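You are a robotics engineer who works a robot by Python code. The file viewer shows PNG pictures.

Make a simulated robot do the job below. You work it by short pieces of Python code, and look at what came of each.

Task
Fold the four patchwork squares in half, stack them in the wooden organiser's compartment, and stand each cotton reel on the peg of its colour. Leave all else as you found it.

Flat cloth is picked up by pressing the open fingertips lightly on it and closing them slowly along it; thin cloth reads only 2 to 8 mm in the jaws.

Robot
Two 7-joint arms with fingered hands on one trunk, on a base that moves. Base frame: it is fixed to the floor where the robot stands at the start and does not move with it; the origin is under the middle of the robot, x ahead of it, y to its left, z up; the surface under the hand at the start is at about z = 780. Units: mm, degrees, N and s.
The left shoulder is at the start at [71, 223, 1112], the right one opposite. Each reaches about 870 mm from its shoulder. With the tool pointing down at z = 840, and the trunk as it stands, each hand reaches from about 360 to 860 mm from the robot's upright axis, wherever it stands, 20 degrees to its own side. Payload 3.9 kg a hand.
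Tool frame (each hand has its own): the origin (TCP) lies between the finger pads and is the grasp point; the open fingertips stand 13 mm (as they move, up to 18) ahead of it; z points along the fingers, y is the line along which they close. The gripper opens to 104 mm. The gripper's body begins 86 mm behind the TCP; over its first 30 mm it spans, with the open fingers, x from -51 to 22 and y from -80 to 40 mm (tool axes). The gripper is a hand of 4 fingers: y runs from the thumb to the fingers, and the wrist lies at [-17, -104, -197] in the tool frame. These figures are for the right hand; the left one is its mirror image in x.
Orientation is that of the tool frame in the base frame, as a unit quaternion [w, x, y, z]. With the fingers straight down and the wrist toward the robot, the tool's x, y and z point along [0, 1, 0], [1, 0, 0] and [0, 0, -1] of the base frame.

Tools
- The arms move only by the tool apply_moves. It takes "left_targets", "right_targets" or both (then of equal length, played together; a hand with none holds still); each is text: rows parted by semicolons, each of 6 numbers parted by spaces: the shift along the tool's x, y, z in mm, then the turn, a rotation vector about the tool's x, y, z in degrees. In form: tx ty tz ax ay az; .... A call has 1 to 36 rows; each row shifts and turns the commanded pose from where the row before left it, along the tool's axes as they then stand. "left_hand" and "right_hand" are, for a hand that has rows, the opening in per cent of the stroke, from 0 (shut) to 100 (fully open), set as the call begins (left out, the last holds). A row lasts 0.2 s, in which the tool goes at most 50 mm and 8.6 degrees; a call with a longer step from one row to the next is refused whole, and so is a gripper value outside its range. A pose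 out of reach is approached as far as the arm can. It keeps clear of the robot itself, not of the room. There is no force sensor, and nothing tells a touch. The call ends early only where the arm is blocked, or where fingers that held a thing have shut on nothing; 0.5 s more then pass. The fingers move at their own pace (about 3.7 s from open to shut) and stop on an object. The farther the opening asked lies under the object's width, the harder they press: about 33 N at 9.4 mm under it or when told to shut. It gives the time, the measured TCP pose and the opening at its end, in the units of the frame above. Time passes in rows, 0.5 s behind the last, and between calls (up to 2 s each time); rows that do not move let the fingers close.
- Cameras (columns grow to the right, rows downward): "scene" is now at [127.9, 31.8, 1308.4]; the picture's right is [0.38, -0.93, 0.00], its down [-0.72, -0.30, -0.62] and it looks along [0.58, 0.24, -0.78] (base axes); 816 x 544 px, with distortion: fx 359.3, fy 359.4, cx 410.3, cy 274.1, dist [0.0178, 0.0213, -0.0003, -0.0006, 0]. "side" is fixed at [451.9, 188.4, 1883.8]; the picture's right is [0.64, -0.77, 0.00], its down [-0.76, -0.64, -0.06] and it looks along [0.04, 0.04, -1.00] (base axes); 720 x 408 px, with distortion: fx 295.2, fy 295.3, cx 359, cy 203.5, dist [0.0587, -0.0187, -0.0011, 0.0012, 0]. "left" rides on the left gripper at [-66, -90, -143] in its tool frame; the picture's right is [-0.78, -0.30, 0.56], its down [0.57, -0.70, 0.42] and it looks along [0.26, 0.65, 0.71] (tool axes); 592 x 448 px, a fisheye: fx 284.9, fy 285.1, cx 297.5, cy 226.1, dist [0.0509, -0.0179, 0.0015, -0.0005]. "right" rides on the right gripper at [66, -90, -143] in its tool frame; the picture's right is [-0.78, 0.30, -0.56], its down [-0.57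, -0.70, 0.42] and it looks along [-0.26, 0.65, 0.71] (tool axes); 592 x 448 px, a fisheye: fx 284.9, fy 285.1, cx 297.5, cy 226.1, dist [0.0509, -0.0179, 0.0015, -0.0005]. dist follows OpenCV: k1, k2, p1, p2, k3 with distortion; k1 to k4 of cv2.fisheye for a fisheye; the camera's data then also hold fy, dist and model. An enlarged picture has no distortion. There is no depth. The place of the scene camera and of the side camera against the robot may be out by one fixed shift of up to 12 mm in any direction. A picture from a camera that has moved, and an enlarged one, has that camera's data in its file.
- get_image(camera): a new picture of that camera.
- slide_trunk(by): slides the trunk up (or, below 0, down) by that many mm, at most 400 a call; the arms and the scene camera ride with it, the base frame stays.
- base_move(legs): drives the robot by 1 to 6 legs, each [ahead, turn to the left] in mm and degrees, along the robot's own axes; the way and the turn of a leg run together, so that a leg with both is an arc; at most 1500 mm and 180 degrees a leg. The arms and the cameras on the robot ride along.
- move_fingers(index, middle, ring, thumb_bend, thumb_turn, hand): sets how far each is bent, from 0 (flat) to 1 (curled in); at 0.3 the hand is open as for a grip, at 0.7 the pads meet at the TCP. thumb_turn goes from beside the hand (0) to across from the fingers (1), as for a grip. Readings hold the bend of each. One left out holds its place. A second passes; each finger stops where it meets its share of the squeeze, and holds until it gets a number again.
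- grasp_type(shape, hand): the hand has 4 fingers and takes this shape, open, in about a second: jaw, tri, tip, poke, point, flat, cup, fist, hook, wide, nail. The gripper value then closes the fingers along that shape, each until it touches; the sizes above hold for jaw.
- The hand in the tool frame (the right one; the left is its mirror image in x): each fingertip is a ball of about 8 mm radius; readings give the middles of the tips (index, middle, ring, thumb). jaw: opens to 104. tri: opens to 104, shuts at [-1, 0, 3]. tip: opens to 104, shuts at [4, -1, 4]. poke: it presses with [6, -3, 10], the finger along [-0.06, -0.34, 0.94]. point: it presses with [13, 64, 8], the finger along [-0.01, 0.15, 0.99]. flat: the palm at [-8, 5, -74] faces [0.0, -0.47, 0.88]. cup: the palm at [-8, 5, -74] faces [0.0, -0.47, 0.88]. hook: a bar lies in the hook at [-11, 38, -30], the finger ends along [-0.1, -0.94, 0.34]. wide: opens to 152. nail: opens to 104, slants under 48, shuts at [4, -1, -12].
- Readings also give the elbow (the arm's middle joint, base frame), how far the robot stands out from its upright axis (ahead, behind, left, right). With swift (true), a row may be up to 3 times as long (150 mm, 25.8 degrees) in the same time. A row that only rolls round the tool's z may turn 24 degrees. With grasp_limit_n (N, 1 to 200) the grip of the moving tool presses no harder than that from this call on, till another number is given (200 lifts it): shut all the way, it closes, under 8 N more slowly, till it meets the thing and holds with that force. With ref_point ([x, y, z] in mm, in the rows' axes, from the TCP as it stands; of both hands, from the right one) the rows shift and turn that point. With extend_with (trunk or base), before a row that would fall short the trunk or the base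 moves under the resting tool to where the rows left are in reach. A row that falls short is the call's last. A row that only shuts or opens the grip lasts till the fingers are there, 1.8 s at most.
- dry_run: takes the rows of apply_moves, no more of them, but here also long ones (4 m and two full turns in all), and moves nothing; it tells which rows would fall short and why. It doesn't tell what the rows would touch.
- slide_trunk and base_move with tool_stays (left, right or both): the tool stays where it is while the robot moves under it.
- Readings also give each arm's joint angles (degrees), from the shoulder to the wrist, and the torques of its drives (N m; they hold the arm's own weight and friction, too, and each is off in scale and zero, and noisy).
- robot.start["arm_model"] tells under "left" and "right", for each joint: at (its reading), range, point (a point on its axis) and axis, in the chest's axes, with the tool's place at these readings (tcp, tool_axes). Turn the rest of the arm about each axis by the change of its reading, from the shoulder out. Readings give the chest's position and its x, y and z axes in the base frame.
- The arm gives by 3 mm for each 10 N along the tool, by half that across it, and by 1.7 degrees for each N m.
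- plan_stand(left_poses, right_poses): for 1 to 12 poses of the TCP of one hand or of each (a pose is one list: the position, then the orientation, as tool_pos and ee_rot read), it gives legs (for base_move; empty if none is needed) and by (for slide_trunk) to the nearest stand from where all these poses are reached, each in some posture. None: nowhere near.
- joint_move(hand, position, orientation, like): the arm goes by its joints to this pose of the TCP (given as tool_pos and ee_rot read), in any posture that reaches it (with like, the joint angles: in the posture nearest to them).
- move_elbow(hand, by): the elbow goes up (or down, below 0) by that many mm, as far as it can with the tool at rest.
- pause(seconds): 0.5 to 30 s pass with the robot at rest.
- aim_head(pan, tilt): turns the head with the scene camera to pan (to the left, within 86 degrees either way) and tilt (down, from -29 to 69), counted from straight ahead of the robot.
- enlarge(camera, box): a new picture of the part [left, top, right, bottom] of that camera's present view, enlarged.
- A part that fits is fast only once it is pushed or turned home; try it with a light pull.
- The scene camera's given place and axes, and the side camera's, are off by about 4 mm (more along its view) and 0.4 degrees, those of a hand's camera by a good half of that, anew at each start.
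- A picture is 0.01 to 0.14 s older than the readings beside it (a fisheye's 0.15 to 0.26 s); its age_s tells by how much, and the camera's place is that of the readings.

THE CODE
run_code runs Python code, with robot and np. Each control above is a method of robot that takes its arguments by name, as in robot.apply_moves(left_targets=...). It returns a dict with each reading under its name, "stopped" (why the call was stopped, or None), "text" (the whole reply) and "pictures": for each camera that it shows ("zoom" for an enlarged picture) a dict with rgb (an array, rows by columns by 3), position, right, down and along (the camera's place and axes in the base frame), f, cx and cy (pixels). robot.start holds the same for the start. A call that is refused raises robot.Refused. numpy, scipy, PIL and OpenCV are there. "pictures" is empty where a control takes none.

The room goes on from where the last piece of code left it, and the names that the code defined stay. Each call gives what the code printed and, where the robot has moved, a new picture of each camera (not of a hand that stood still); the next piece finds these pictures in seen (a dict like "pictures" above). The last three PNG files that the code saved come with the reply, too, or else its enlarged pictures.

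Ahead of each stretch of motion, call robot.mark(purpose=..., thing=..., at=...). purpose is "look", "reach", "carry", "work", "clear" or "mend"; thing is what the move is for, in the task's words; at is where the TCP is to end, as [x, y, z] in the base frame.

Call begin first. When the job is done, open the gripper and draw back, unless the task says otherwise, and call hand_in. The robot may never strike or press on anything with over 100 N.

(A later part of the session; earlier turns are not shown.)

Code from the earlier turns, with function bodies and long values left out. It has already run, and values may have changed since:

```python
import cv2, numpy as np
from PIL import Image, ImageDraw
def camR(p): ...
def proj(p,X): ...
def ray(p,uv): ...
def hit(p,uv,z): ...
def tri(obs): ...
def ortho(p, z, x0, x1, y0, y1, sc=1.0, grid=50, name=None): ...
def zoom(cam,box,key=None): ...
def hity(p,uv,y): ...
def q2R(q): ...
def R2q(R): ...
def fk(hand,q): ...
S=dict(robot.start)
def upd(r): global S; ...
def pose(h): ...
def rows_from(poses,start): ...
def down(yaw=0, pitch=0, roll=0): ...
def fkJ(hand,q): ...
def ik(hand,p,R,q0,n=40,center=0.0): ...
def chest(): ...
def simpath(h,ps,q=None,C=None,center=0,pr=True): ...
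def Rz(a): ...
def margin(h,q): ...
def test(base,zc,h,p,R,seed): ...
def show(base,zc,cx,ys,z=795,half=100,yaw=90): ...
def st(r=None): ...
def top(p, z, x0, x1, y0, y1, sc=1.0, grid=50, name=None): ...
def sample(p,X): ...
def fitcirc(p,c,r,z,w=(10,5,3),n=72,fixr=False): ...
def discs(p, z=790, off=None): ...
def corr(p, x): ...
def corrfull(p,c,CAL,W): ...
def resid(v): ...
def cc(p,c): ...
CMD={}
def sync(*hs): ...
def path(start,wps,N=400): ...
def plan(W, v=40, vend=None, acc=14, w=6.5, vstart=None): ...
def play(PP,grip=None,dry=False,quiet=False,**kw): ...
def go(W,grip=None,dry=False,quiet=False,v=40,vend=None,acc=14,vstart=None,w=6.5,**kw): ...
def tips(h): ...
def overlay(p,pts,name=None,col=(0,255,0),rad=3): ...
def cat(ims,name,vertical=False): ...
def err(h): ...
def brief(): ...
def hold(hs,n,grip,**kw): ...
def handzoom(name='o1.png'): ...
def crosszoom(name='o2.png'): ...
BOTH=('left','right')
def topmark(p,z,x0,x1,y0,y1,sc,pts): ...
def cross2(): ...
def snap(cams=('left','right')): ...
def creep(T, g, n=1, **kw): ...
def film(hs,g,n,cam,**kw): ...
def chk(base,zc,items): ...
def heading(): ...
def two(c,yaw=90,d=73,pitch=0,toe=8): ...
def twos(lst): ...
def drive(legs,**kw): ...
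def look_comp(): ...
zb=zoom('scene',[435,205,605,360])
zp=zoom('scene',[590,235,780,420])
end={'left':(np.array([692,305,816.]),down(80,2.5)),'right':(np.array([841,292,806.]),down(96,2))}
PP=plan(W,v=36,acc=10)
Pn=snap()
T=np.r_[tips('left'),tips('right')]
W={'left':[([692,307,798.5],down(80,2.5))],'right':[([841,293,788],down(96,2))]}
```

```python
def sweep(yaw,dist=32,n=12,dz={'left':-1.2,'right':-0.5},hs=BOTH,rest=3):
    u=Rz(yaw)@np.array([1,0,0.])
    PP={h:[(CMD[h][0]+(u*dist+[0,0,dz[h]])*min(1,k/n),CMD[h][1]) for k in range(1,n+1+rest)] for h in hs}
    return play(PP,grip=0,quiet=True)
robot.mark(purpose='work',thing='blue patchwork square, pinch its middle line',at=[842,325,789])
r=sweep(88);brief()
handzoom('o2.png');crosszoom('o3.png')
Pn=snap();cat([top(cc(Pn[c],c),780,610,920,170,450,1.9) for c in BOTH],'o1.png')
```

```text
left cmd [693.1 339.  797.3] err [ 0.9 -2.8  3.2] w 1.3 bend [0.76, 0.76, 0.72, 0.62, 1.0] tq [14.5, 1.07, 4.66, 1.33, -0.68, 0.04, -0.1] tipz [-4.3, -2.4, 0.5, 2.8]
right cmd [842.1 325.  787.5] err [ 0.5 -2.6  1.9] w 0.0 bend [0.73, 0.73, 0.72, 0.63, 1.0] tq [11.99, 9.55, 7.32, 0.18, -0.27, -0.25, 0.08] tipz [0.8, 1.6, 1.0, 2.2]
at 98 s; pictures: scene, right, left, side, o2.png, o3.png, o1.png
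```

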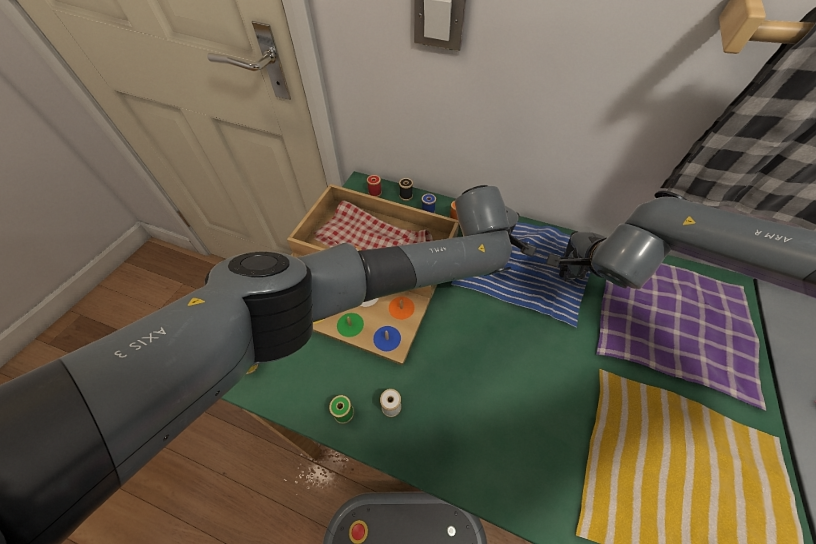

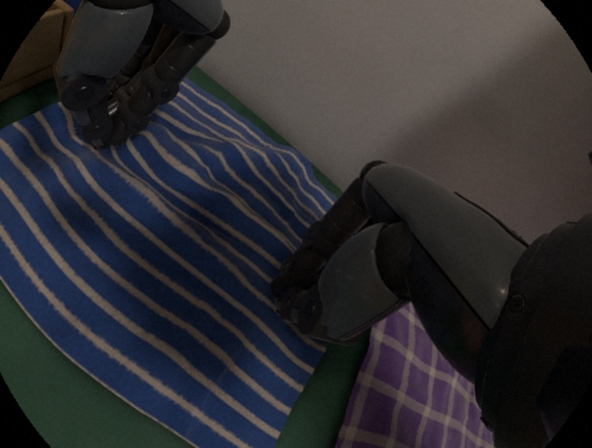

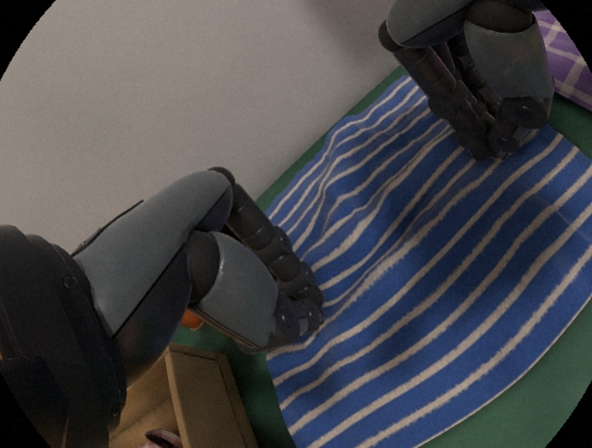

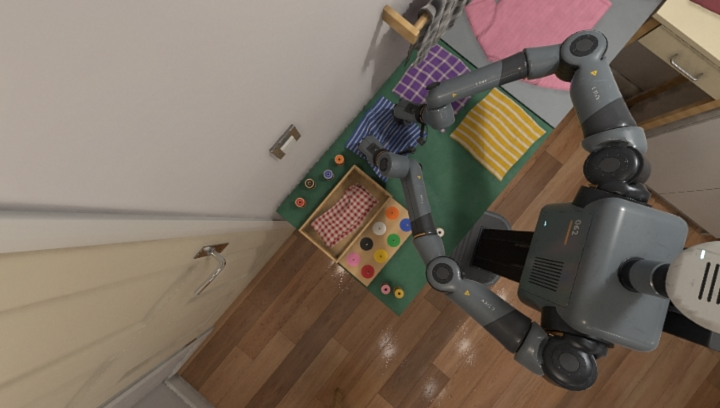

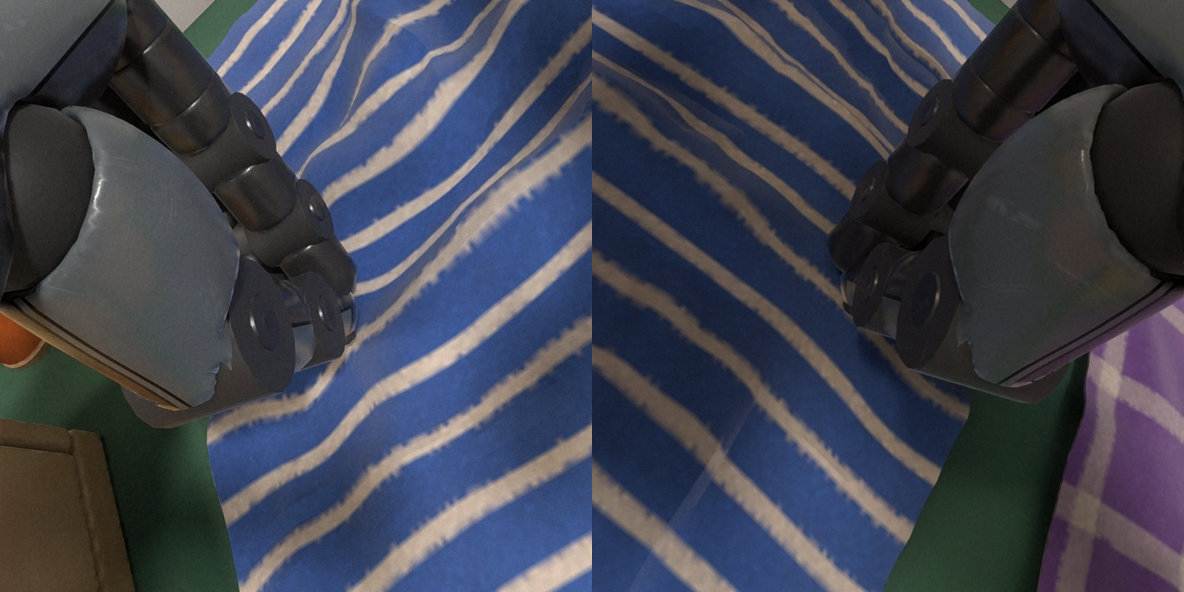

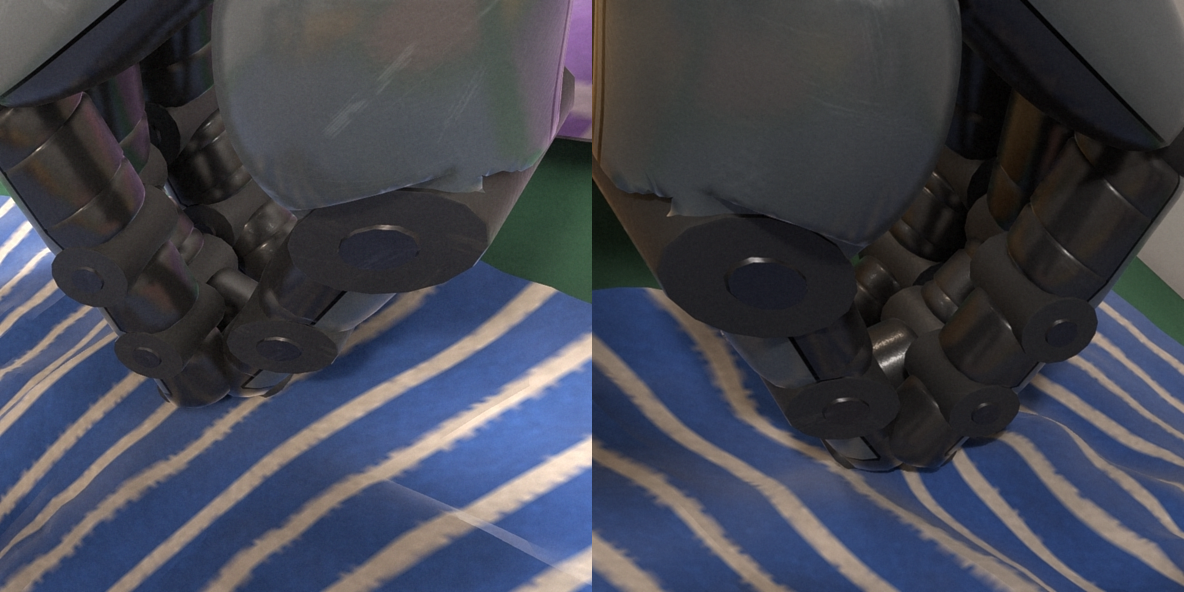

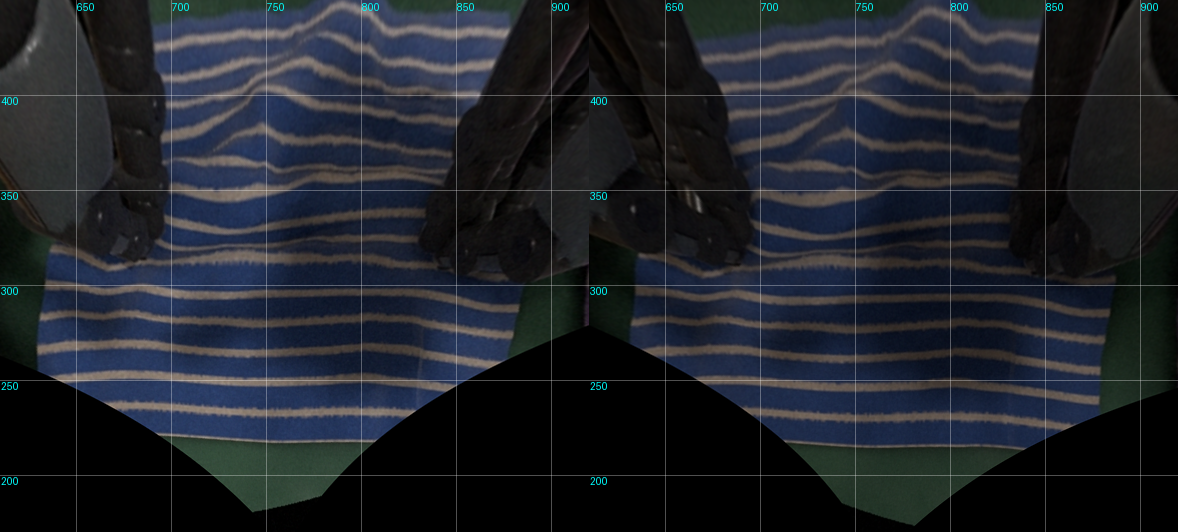

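```python
robot.mark(purpose='mend',thing='blue patchwork square, pinch again with the fingers pinning',at=[840,330,788])
W={'left':[([692,338,815],down(80,1.5)),([691,338,822],down(80,0.5))],'right':[([842,325,805],down(96,1)),([840,329,812],down(96,0.3))]}
r=go(W,v=8,acc=4,quiet=True);brief();handzoom('o2.png')
Pn=snap();cat([top(cc(Pn[c],c),780,610,920,170,470,1.9) for c in BOTH],'o1.png')
```

```text
left cmd [691. 338. 822.] err [ 0.5 -1.3 -0.4] w 0.0 bend [0.75, 0.75, 0.72, 0.6, 1.0] tq [17.4, 1.0, 6.48, 2.94, -1.01, 0.45, -0.04] tipz [-1.8, -1.3, 0.5, 1.2]
right cmd [840. 329. 812.] err [ 1.4 -1.  -0.5] w 0.0 bend [0.72, 0.72, 0.71, 0.68, 1.0] tq [13.62, 8.94, 8.81, 1.04, 0.07, -0.37, 0.07] tipz [1.8, 2.2, -0.1, 1.2]
at 99 s; pictures: scene, right, left, side, o2.png, o1.png
```

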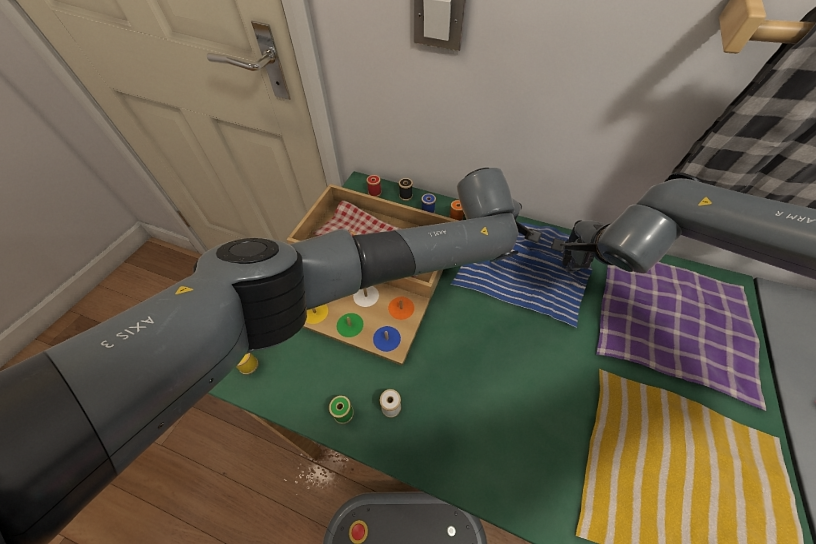

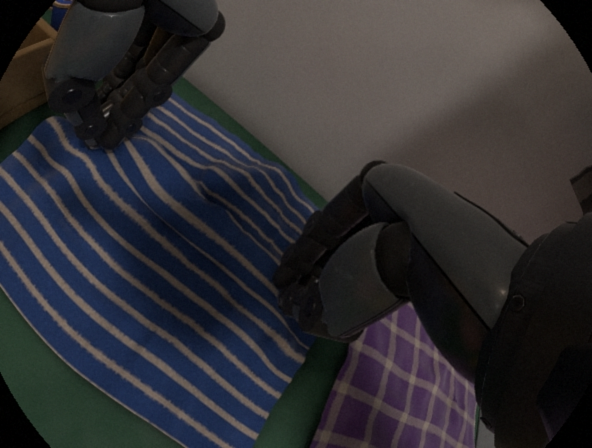

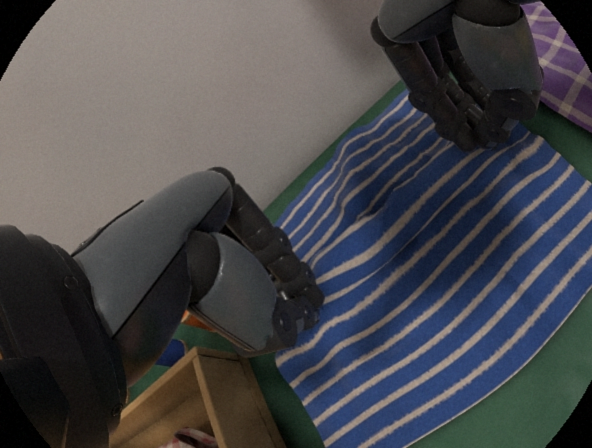

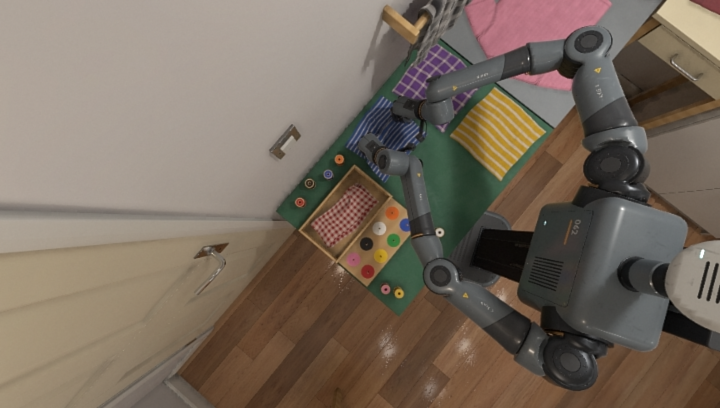

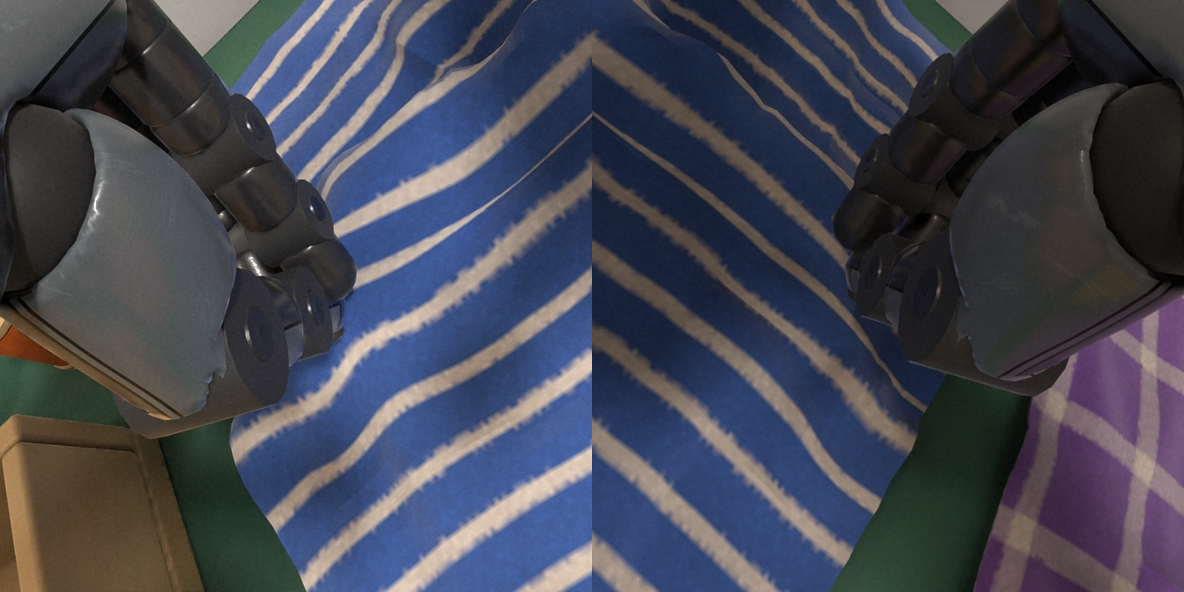

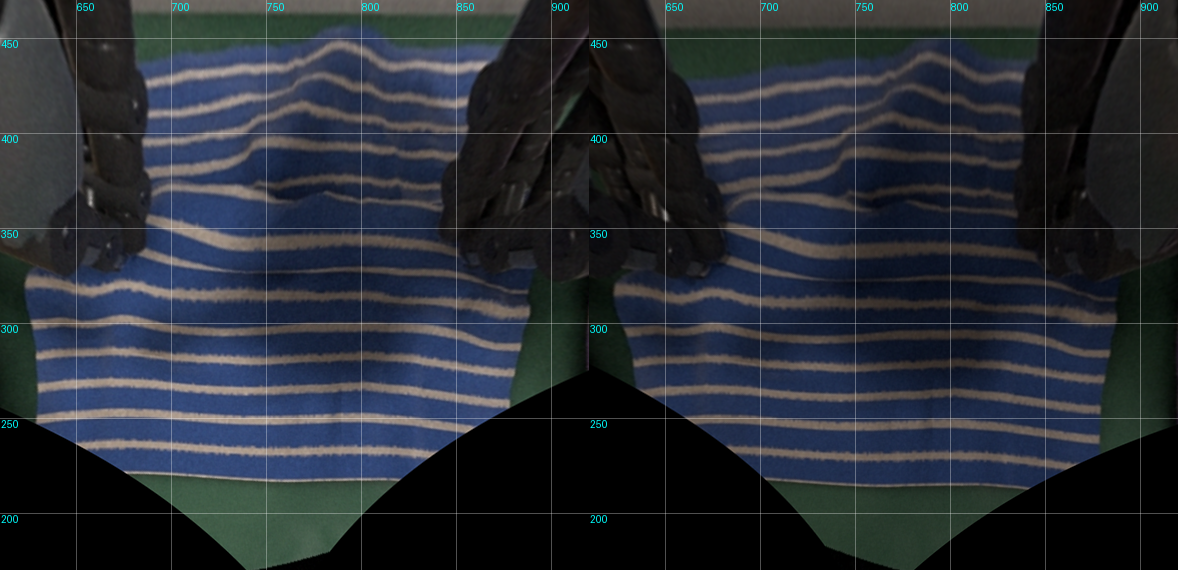

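```python
A={'left':np.array([690,331,797.]),'right':np.array([839,329,786.])};RR={'left':down(80,0.4),'right':down(96,0.2)}
dzs=[26,26,26,25,24,23,21,19,17,14,11,8,5,3,1.5,0.5,0]
PP={h:[(A[h]+[0,0,z]+(CMD[h][0]-A[h])*[1,1,0]*max(0,1-(k+1)/6),RR[h]) for k,z in enumerate(dzs)] for h in BOTH}
r=play(PP,grip=72,quiet=True);brief();handzoom('o2.png');crosszoom('o3.png')
Pn=snap();cat([top(cc(Pn[c],c),780,610,920,170,470,1.9) for c in BOTH],'o1.png')
```

```text
left cmd [690. 331. 797.] err [ 0.4 -0.5  1.5] w 71.7 bend [0.41, 0.42, 0.42, 0.43, 0.99] tq [14.68, 0.34, 4.99, 2.52, -0.58, 0.22, 0.02] tipz [3.5, 3.8, 0.9, 2.1]
right cmd [839. 329. 786.] err [ 0.4 -1.1  3. ] w 72.6 bend [0.42, 0.41, 0.41, 0.42, 0.99] tq [10.44, 8.4, 5.6, 1.9, 0.51, -0.14, -0.03] tipz [3.5, 5.0, -0.5, 2.7]
at 103 s; pictures: scene, right, left, side, o2.png, o3.png, o1.png
```

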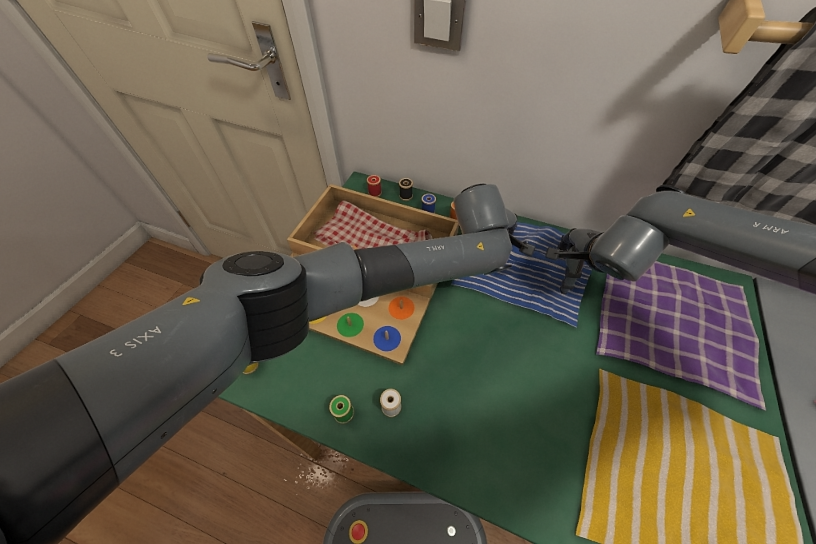

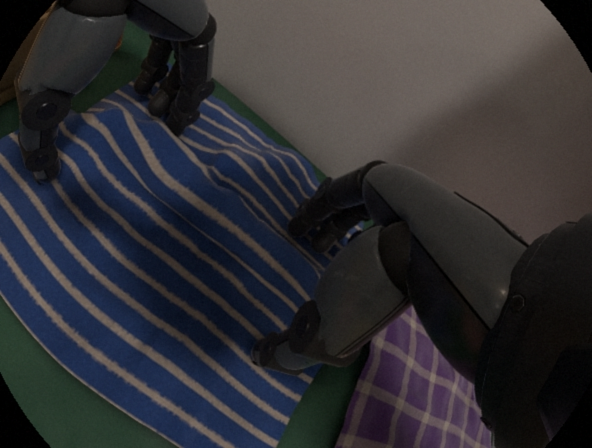

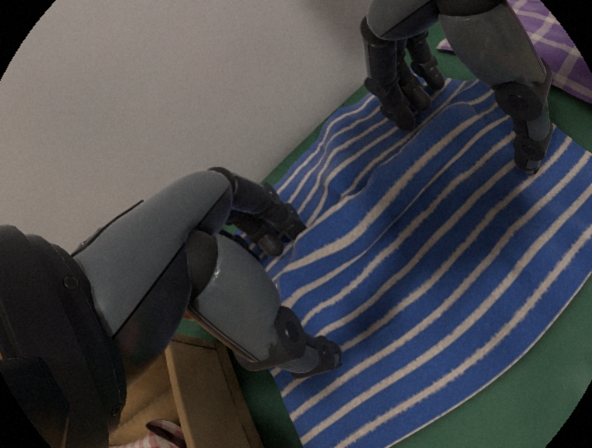

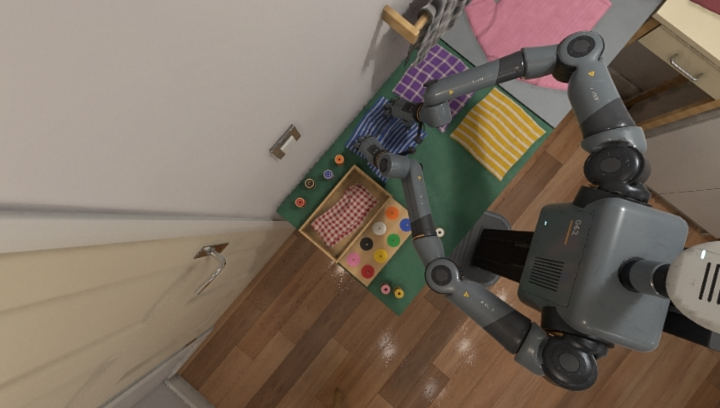

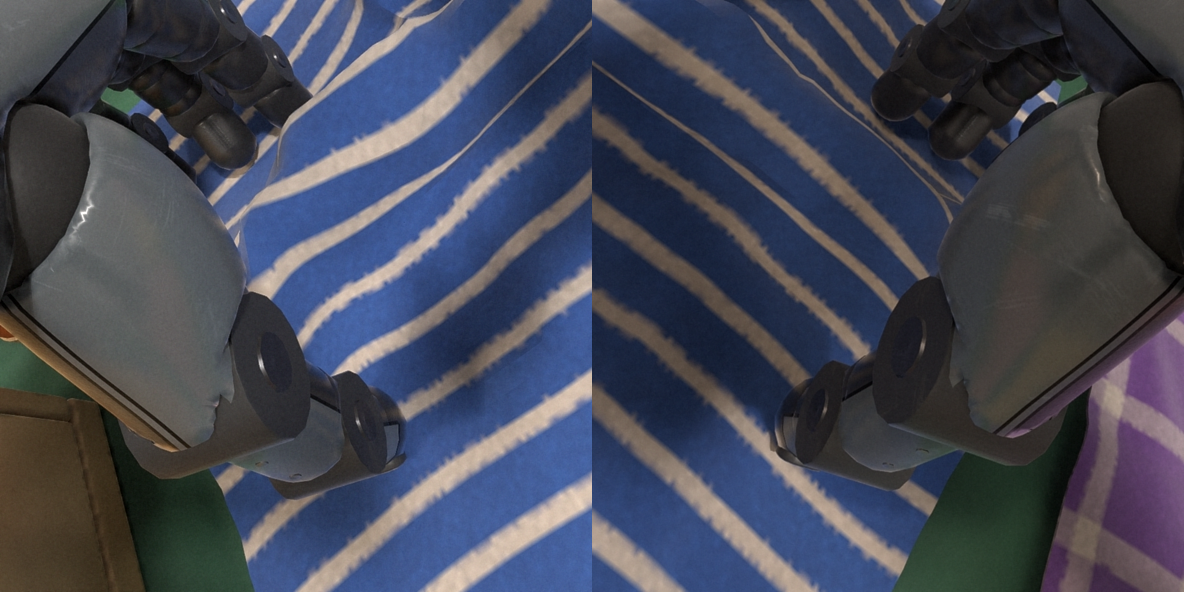

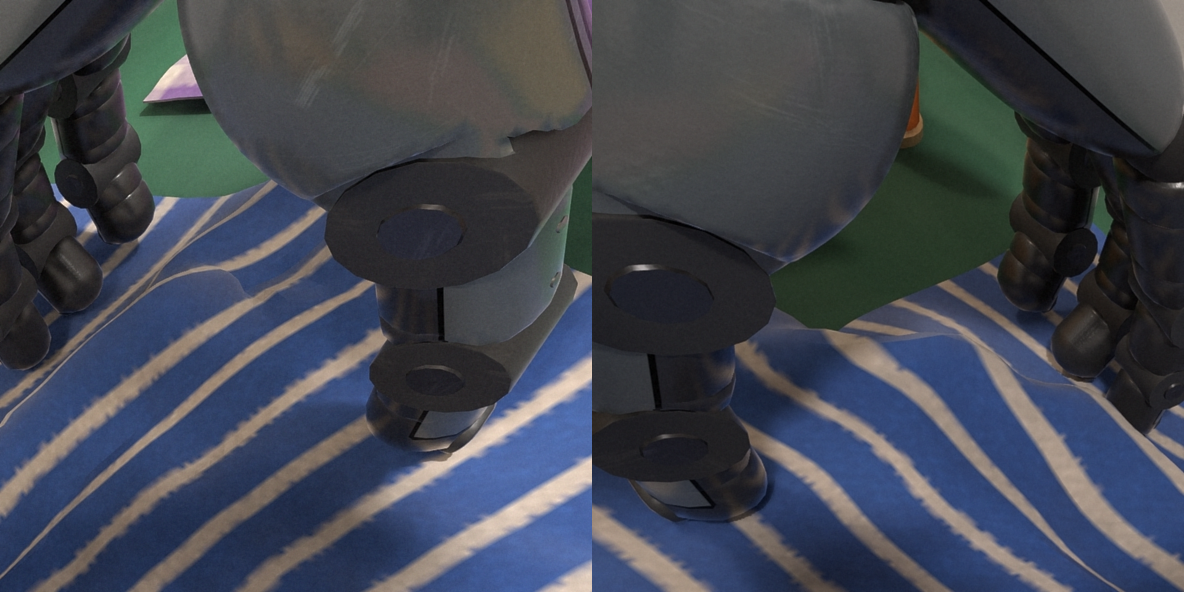

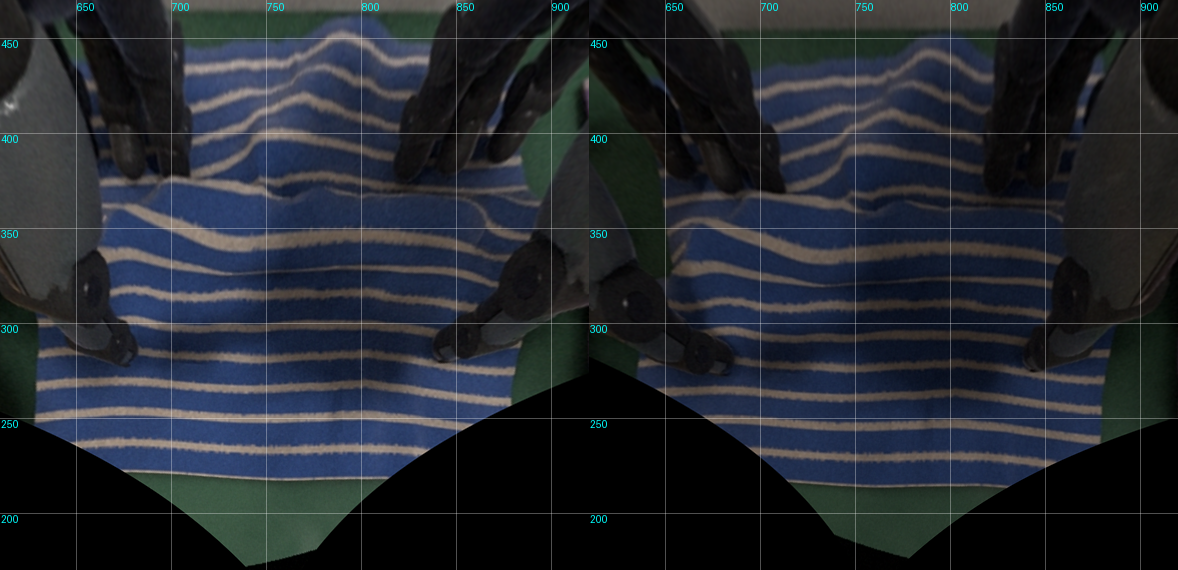

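```python
def sweep2(yaw,dist,n,z0,z1,hs=BOTH,rest=3):
    u=Rz(yaw)@np.array([1,0,0.]);PP={}
    for h in hs:
        PP[h]=[(CMD[h][0]+u*dist*min(1,k/n)+[0,0,np.interp(k,[0,1,n-4,n],[0,z0[h],z0[h],z1[h]])],CMD[h][1]) for k in range(1,n+1+rest)]
    return play(PP,grip=0,quiet=True)
robot.mark(purpose='work',thing='blue patchwork square, pinch its middle line',at=[840,358,789])
r=sweep2(88,29,13,{'left':-1,'right':0},{'left':1.5,'right':2});brief()
handzoom('o2.png');crosszoom('o3.png')
Pn=snap();cat([top(cc(Pn[c],c),780,610,920,200,470,1.9) for c in BOTH],'o1.png')
```

```text
left cmd [691.  360.  798.5] err [ 0.3 -1.7 -0.9] w 2.2 bend [0.72, 0.72, 0.72, 0.63, 1.0] tq [17.35, 2.35, 3.25, -1.55, -1.03, 0.44, -0.04] tipz [2.6, 2.8, 0.8, 2.5]
right cmd [840. 358. 788.] err [ 0.8 -0.9  1.6] w 23.0 bend [0.71, 0.7, 0.72, 0.51, 0.99] tq [11.34, 9.01, 5.7, 1.62, 0.55, 0.3, -0.03] tipz [3.1, 3.7, 0.9, 2.8]
at 108 s; pictures: scene, right, left, side, o2.png, o3.png, o1.png
```

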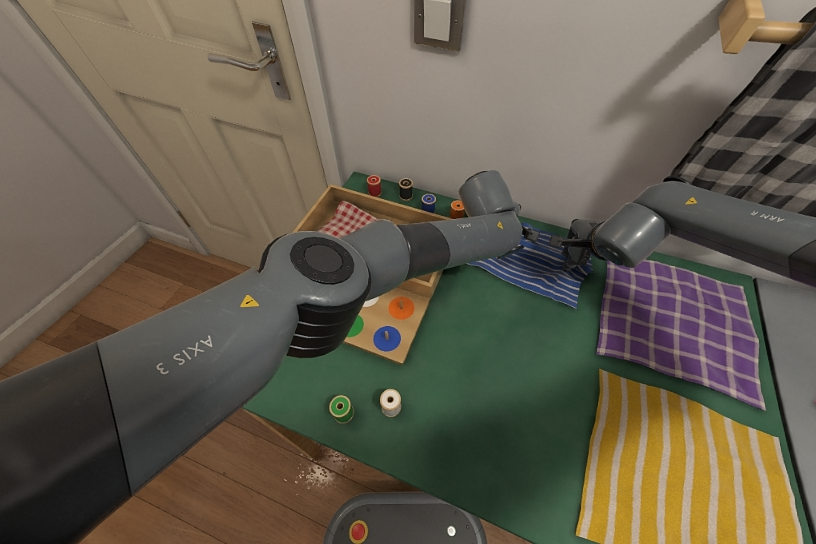

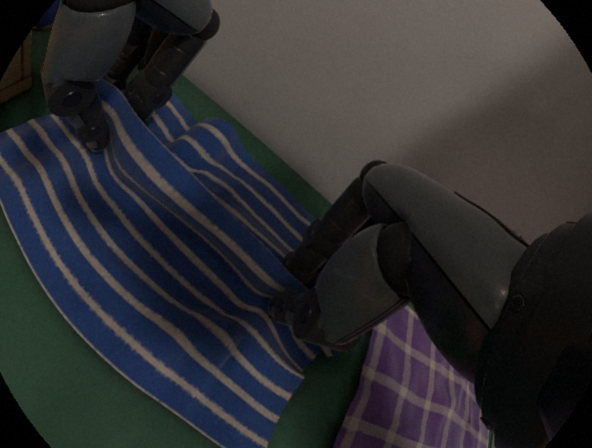

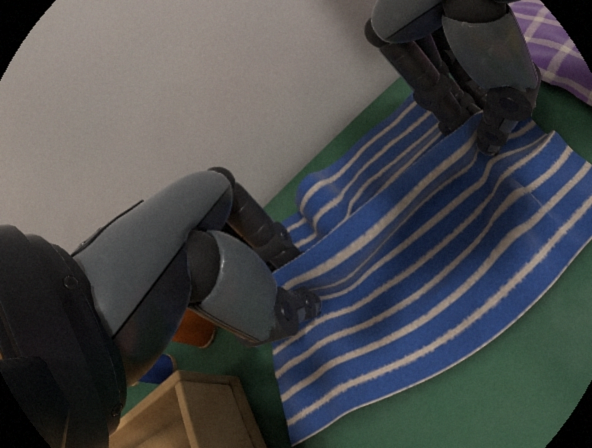

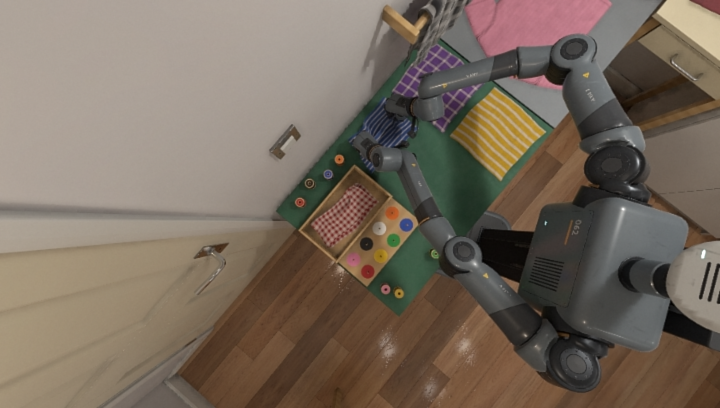

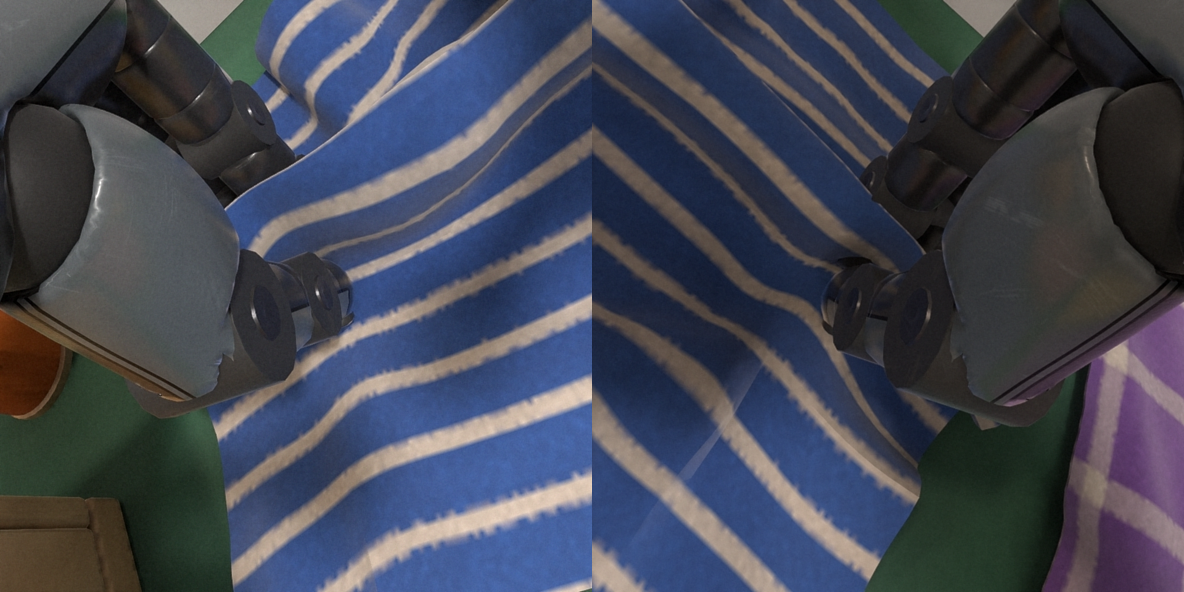

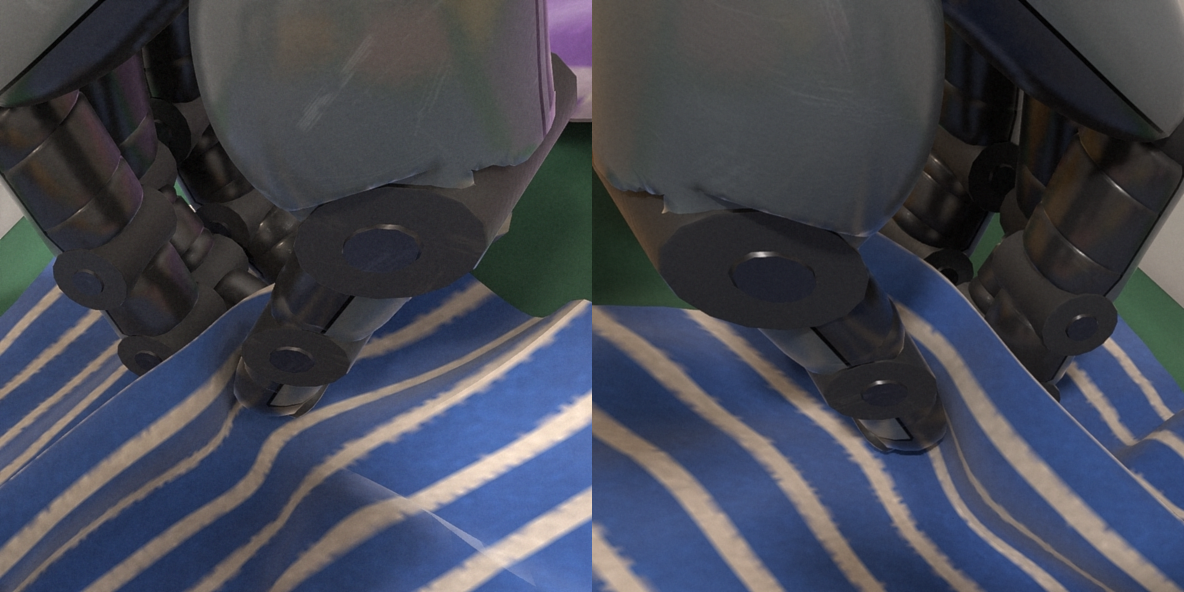

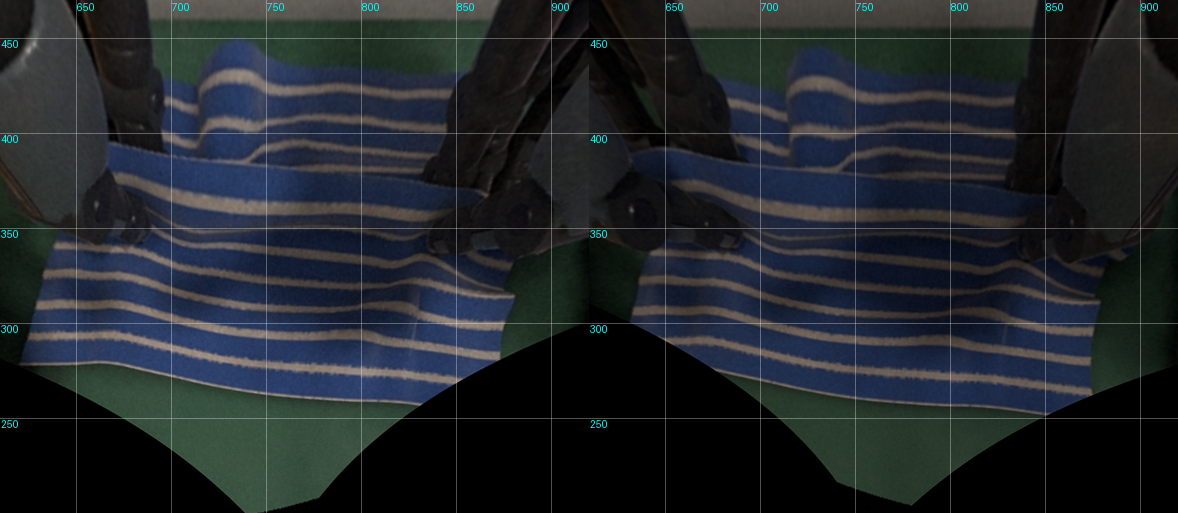

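```python
p,R=CMD['right']
r=play({'right':[(p+[0,0,z],R) for z in(1.5,3,4,4,4,4)]},grip=0,quiet=True);brief()
handzoom('o2.png');crosszoom('o3.png')
```

```text
left cmd [691.  360.  798.5] err [ 0.4 -1.5  0.6] w 0.0 bend [0.71, 0.71, 0.73, 0.66, 1.0] tq [15.58, 1.76, 2.96, -1.28, -0.64, 0.42, -0.01] tipz [3.8, 3.9, -2.3, 2.3]
right cmd [840. 358. 792.] err [ 0.6 -2.   0.5] w 0.0 bend [0.72, 0.73, 0.72, 0.61, 1.0] tq [13.19, 9.88, 7.93, 0.93, 0.14, -0.4, 0.03] tipz [1.7, 2.3, 0.9, 2.2]
at 110 s; pictures: scene, right, side, o2.png, o3.png
```

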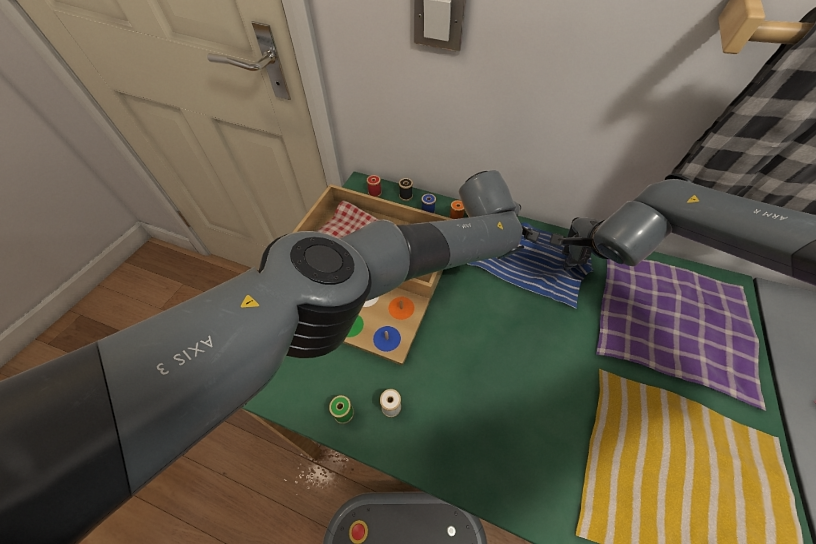

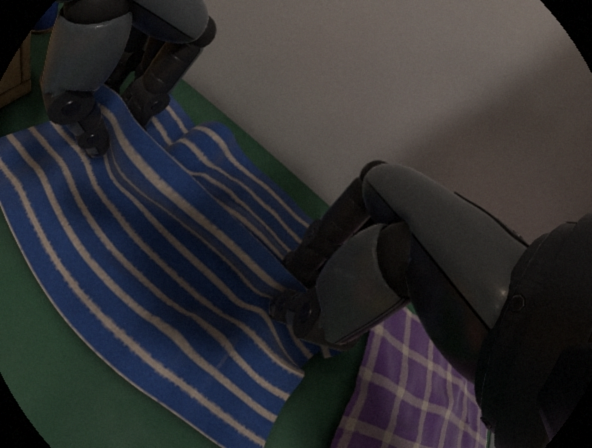

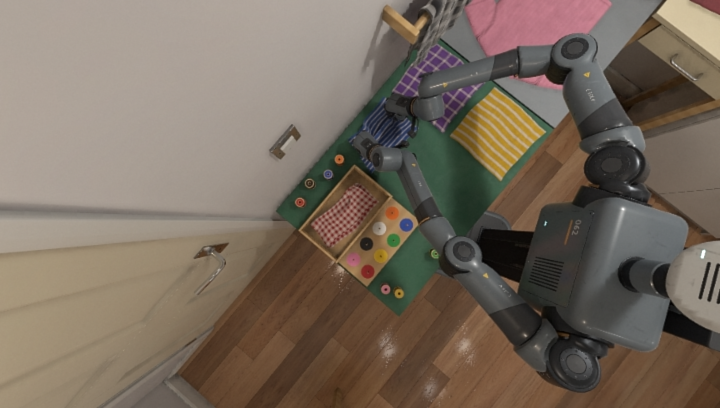

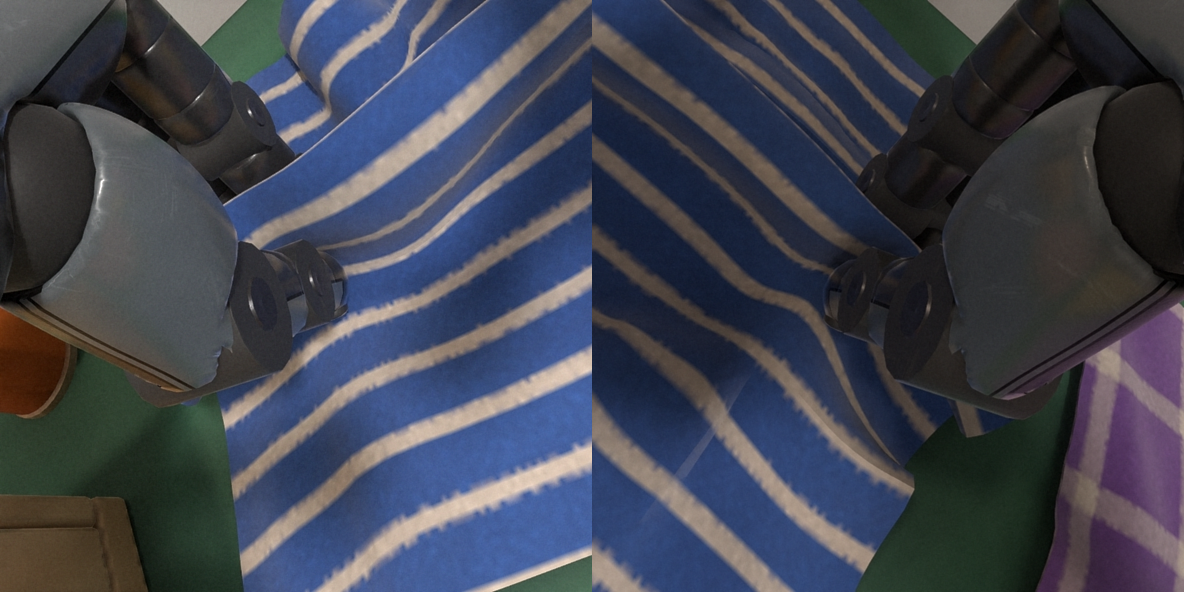

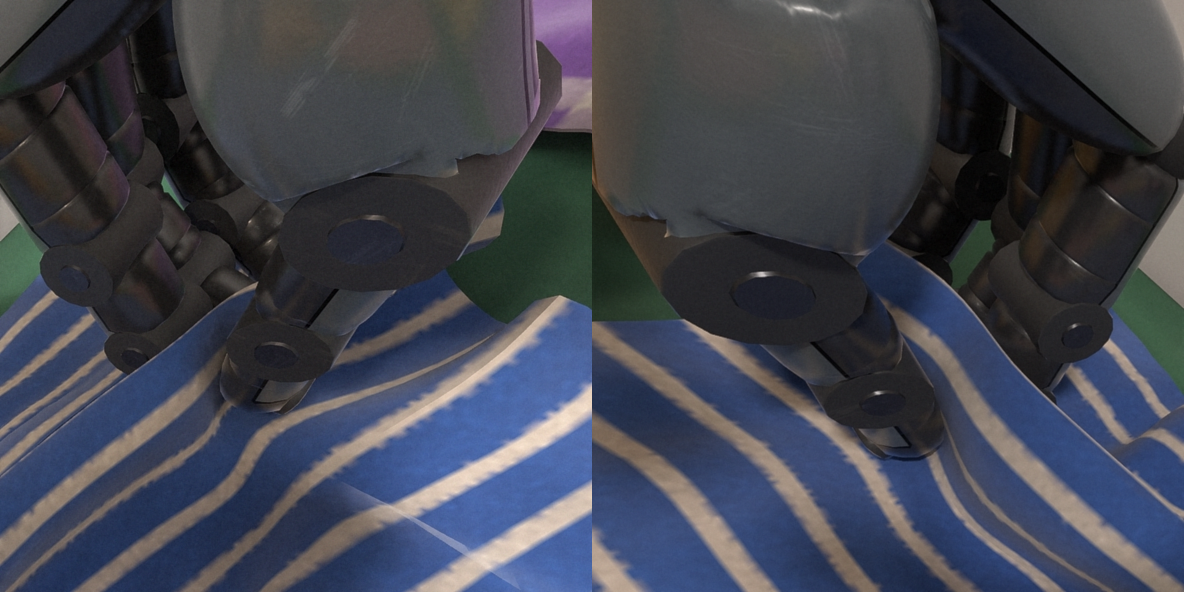

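```python
robot.mark(purpose='work',thing='blue patchwork square, lift by the middle line so that it folds in half',at=[834,270,935])
W=twos([two([765,350,822],yaw=88,d=73.5),two([764,322,880],yaw=89),two([755,265,938])])
PP=plan(W,v=20,acc=5,vstart=4,vend=14)
r=play(PP,quiet=True);brief()
a=zoom('scene',[440,190,600,320]);Image.fromarray(a['rgb']).save('o2.png')
```

```text
left cmd [679.7 270.6 948. ] err [ 0.9 -1.2 -0.3] w 0.0 bend [0.71, 0.71, 0.73, 0.66, 1.0] tq [17.26, 4.58, 9.56, -1.19, -1.1, 0.27, -0.04] tipz [3.8, 3.3, -2.3, 2.3]
right cmd [828. 265. 938.] err [ 1.2 -2.1  0.2] w 0.0 bend [0.72, 0.73, 0.72, 0.61, 1.0] tq [10.98, 7.63, 7.79, -0.65, 0.23, -0.27, 0.05] tipz [1.7, 3.0, 0.9, 1.7]
at 113 s; pictures: scene, right, left, side, o2.png
```

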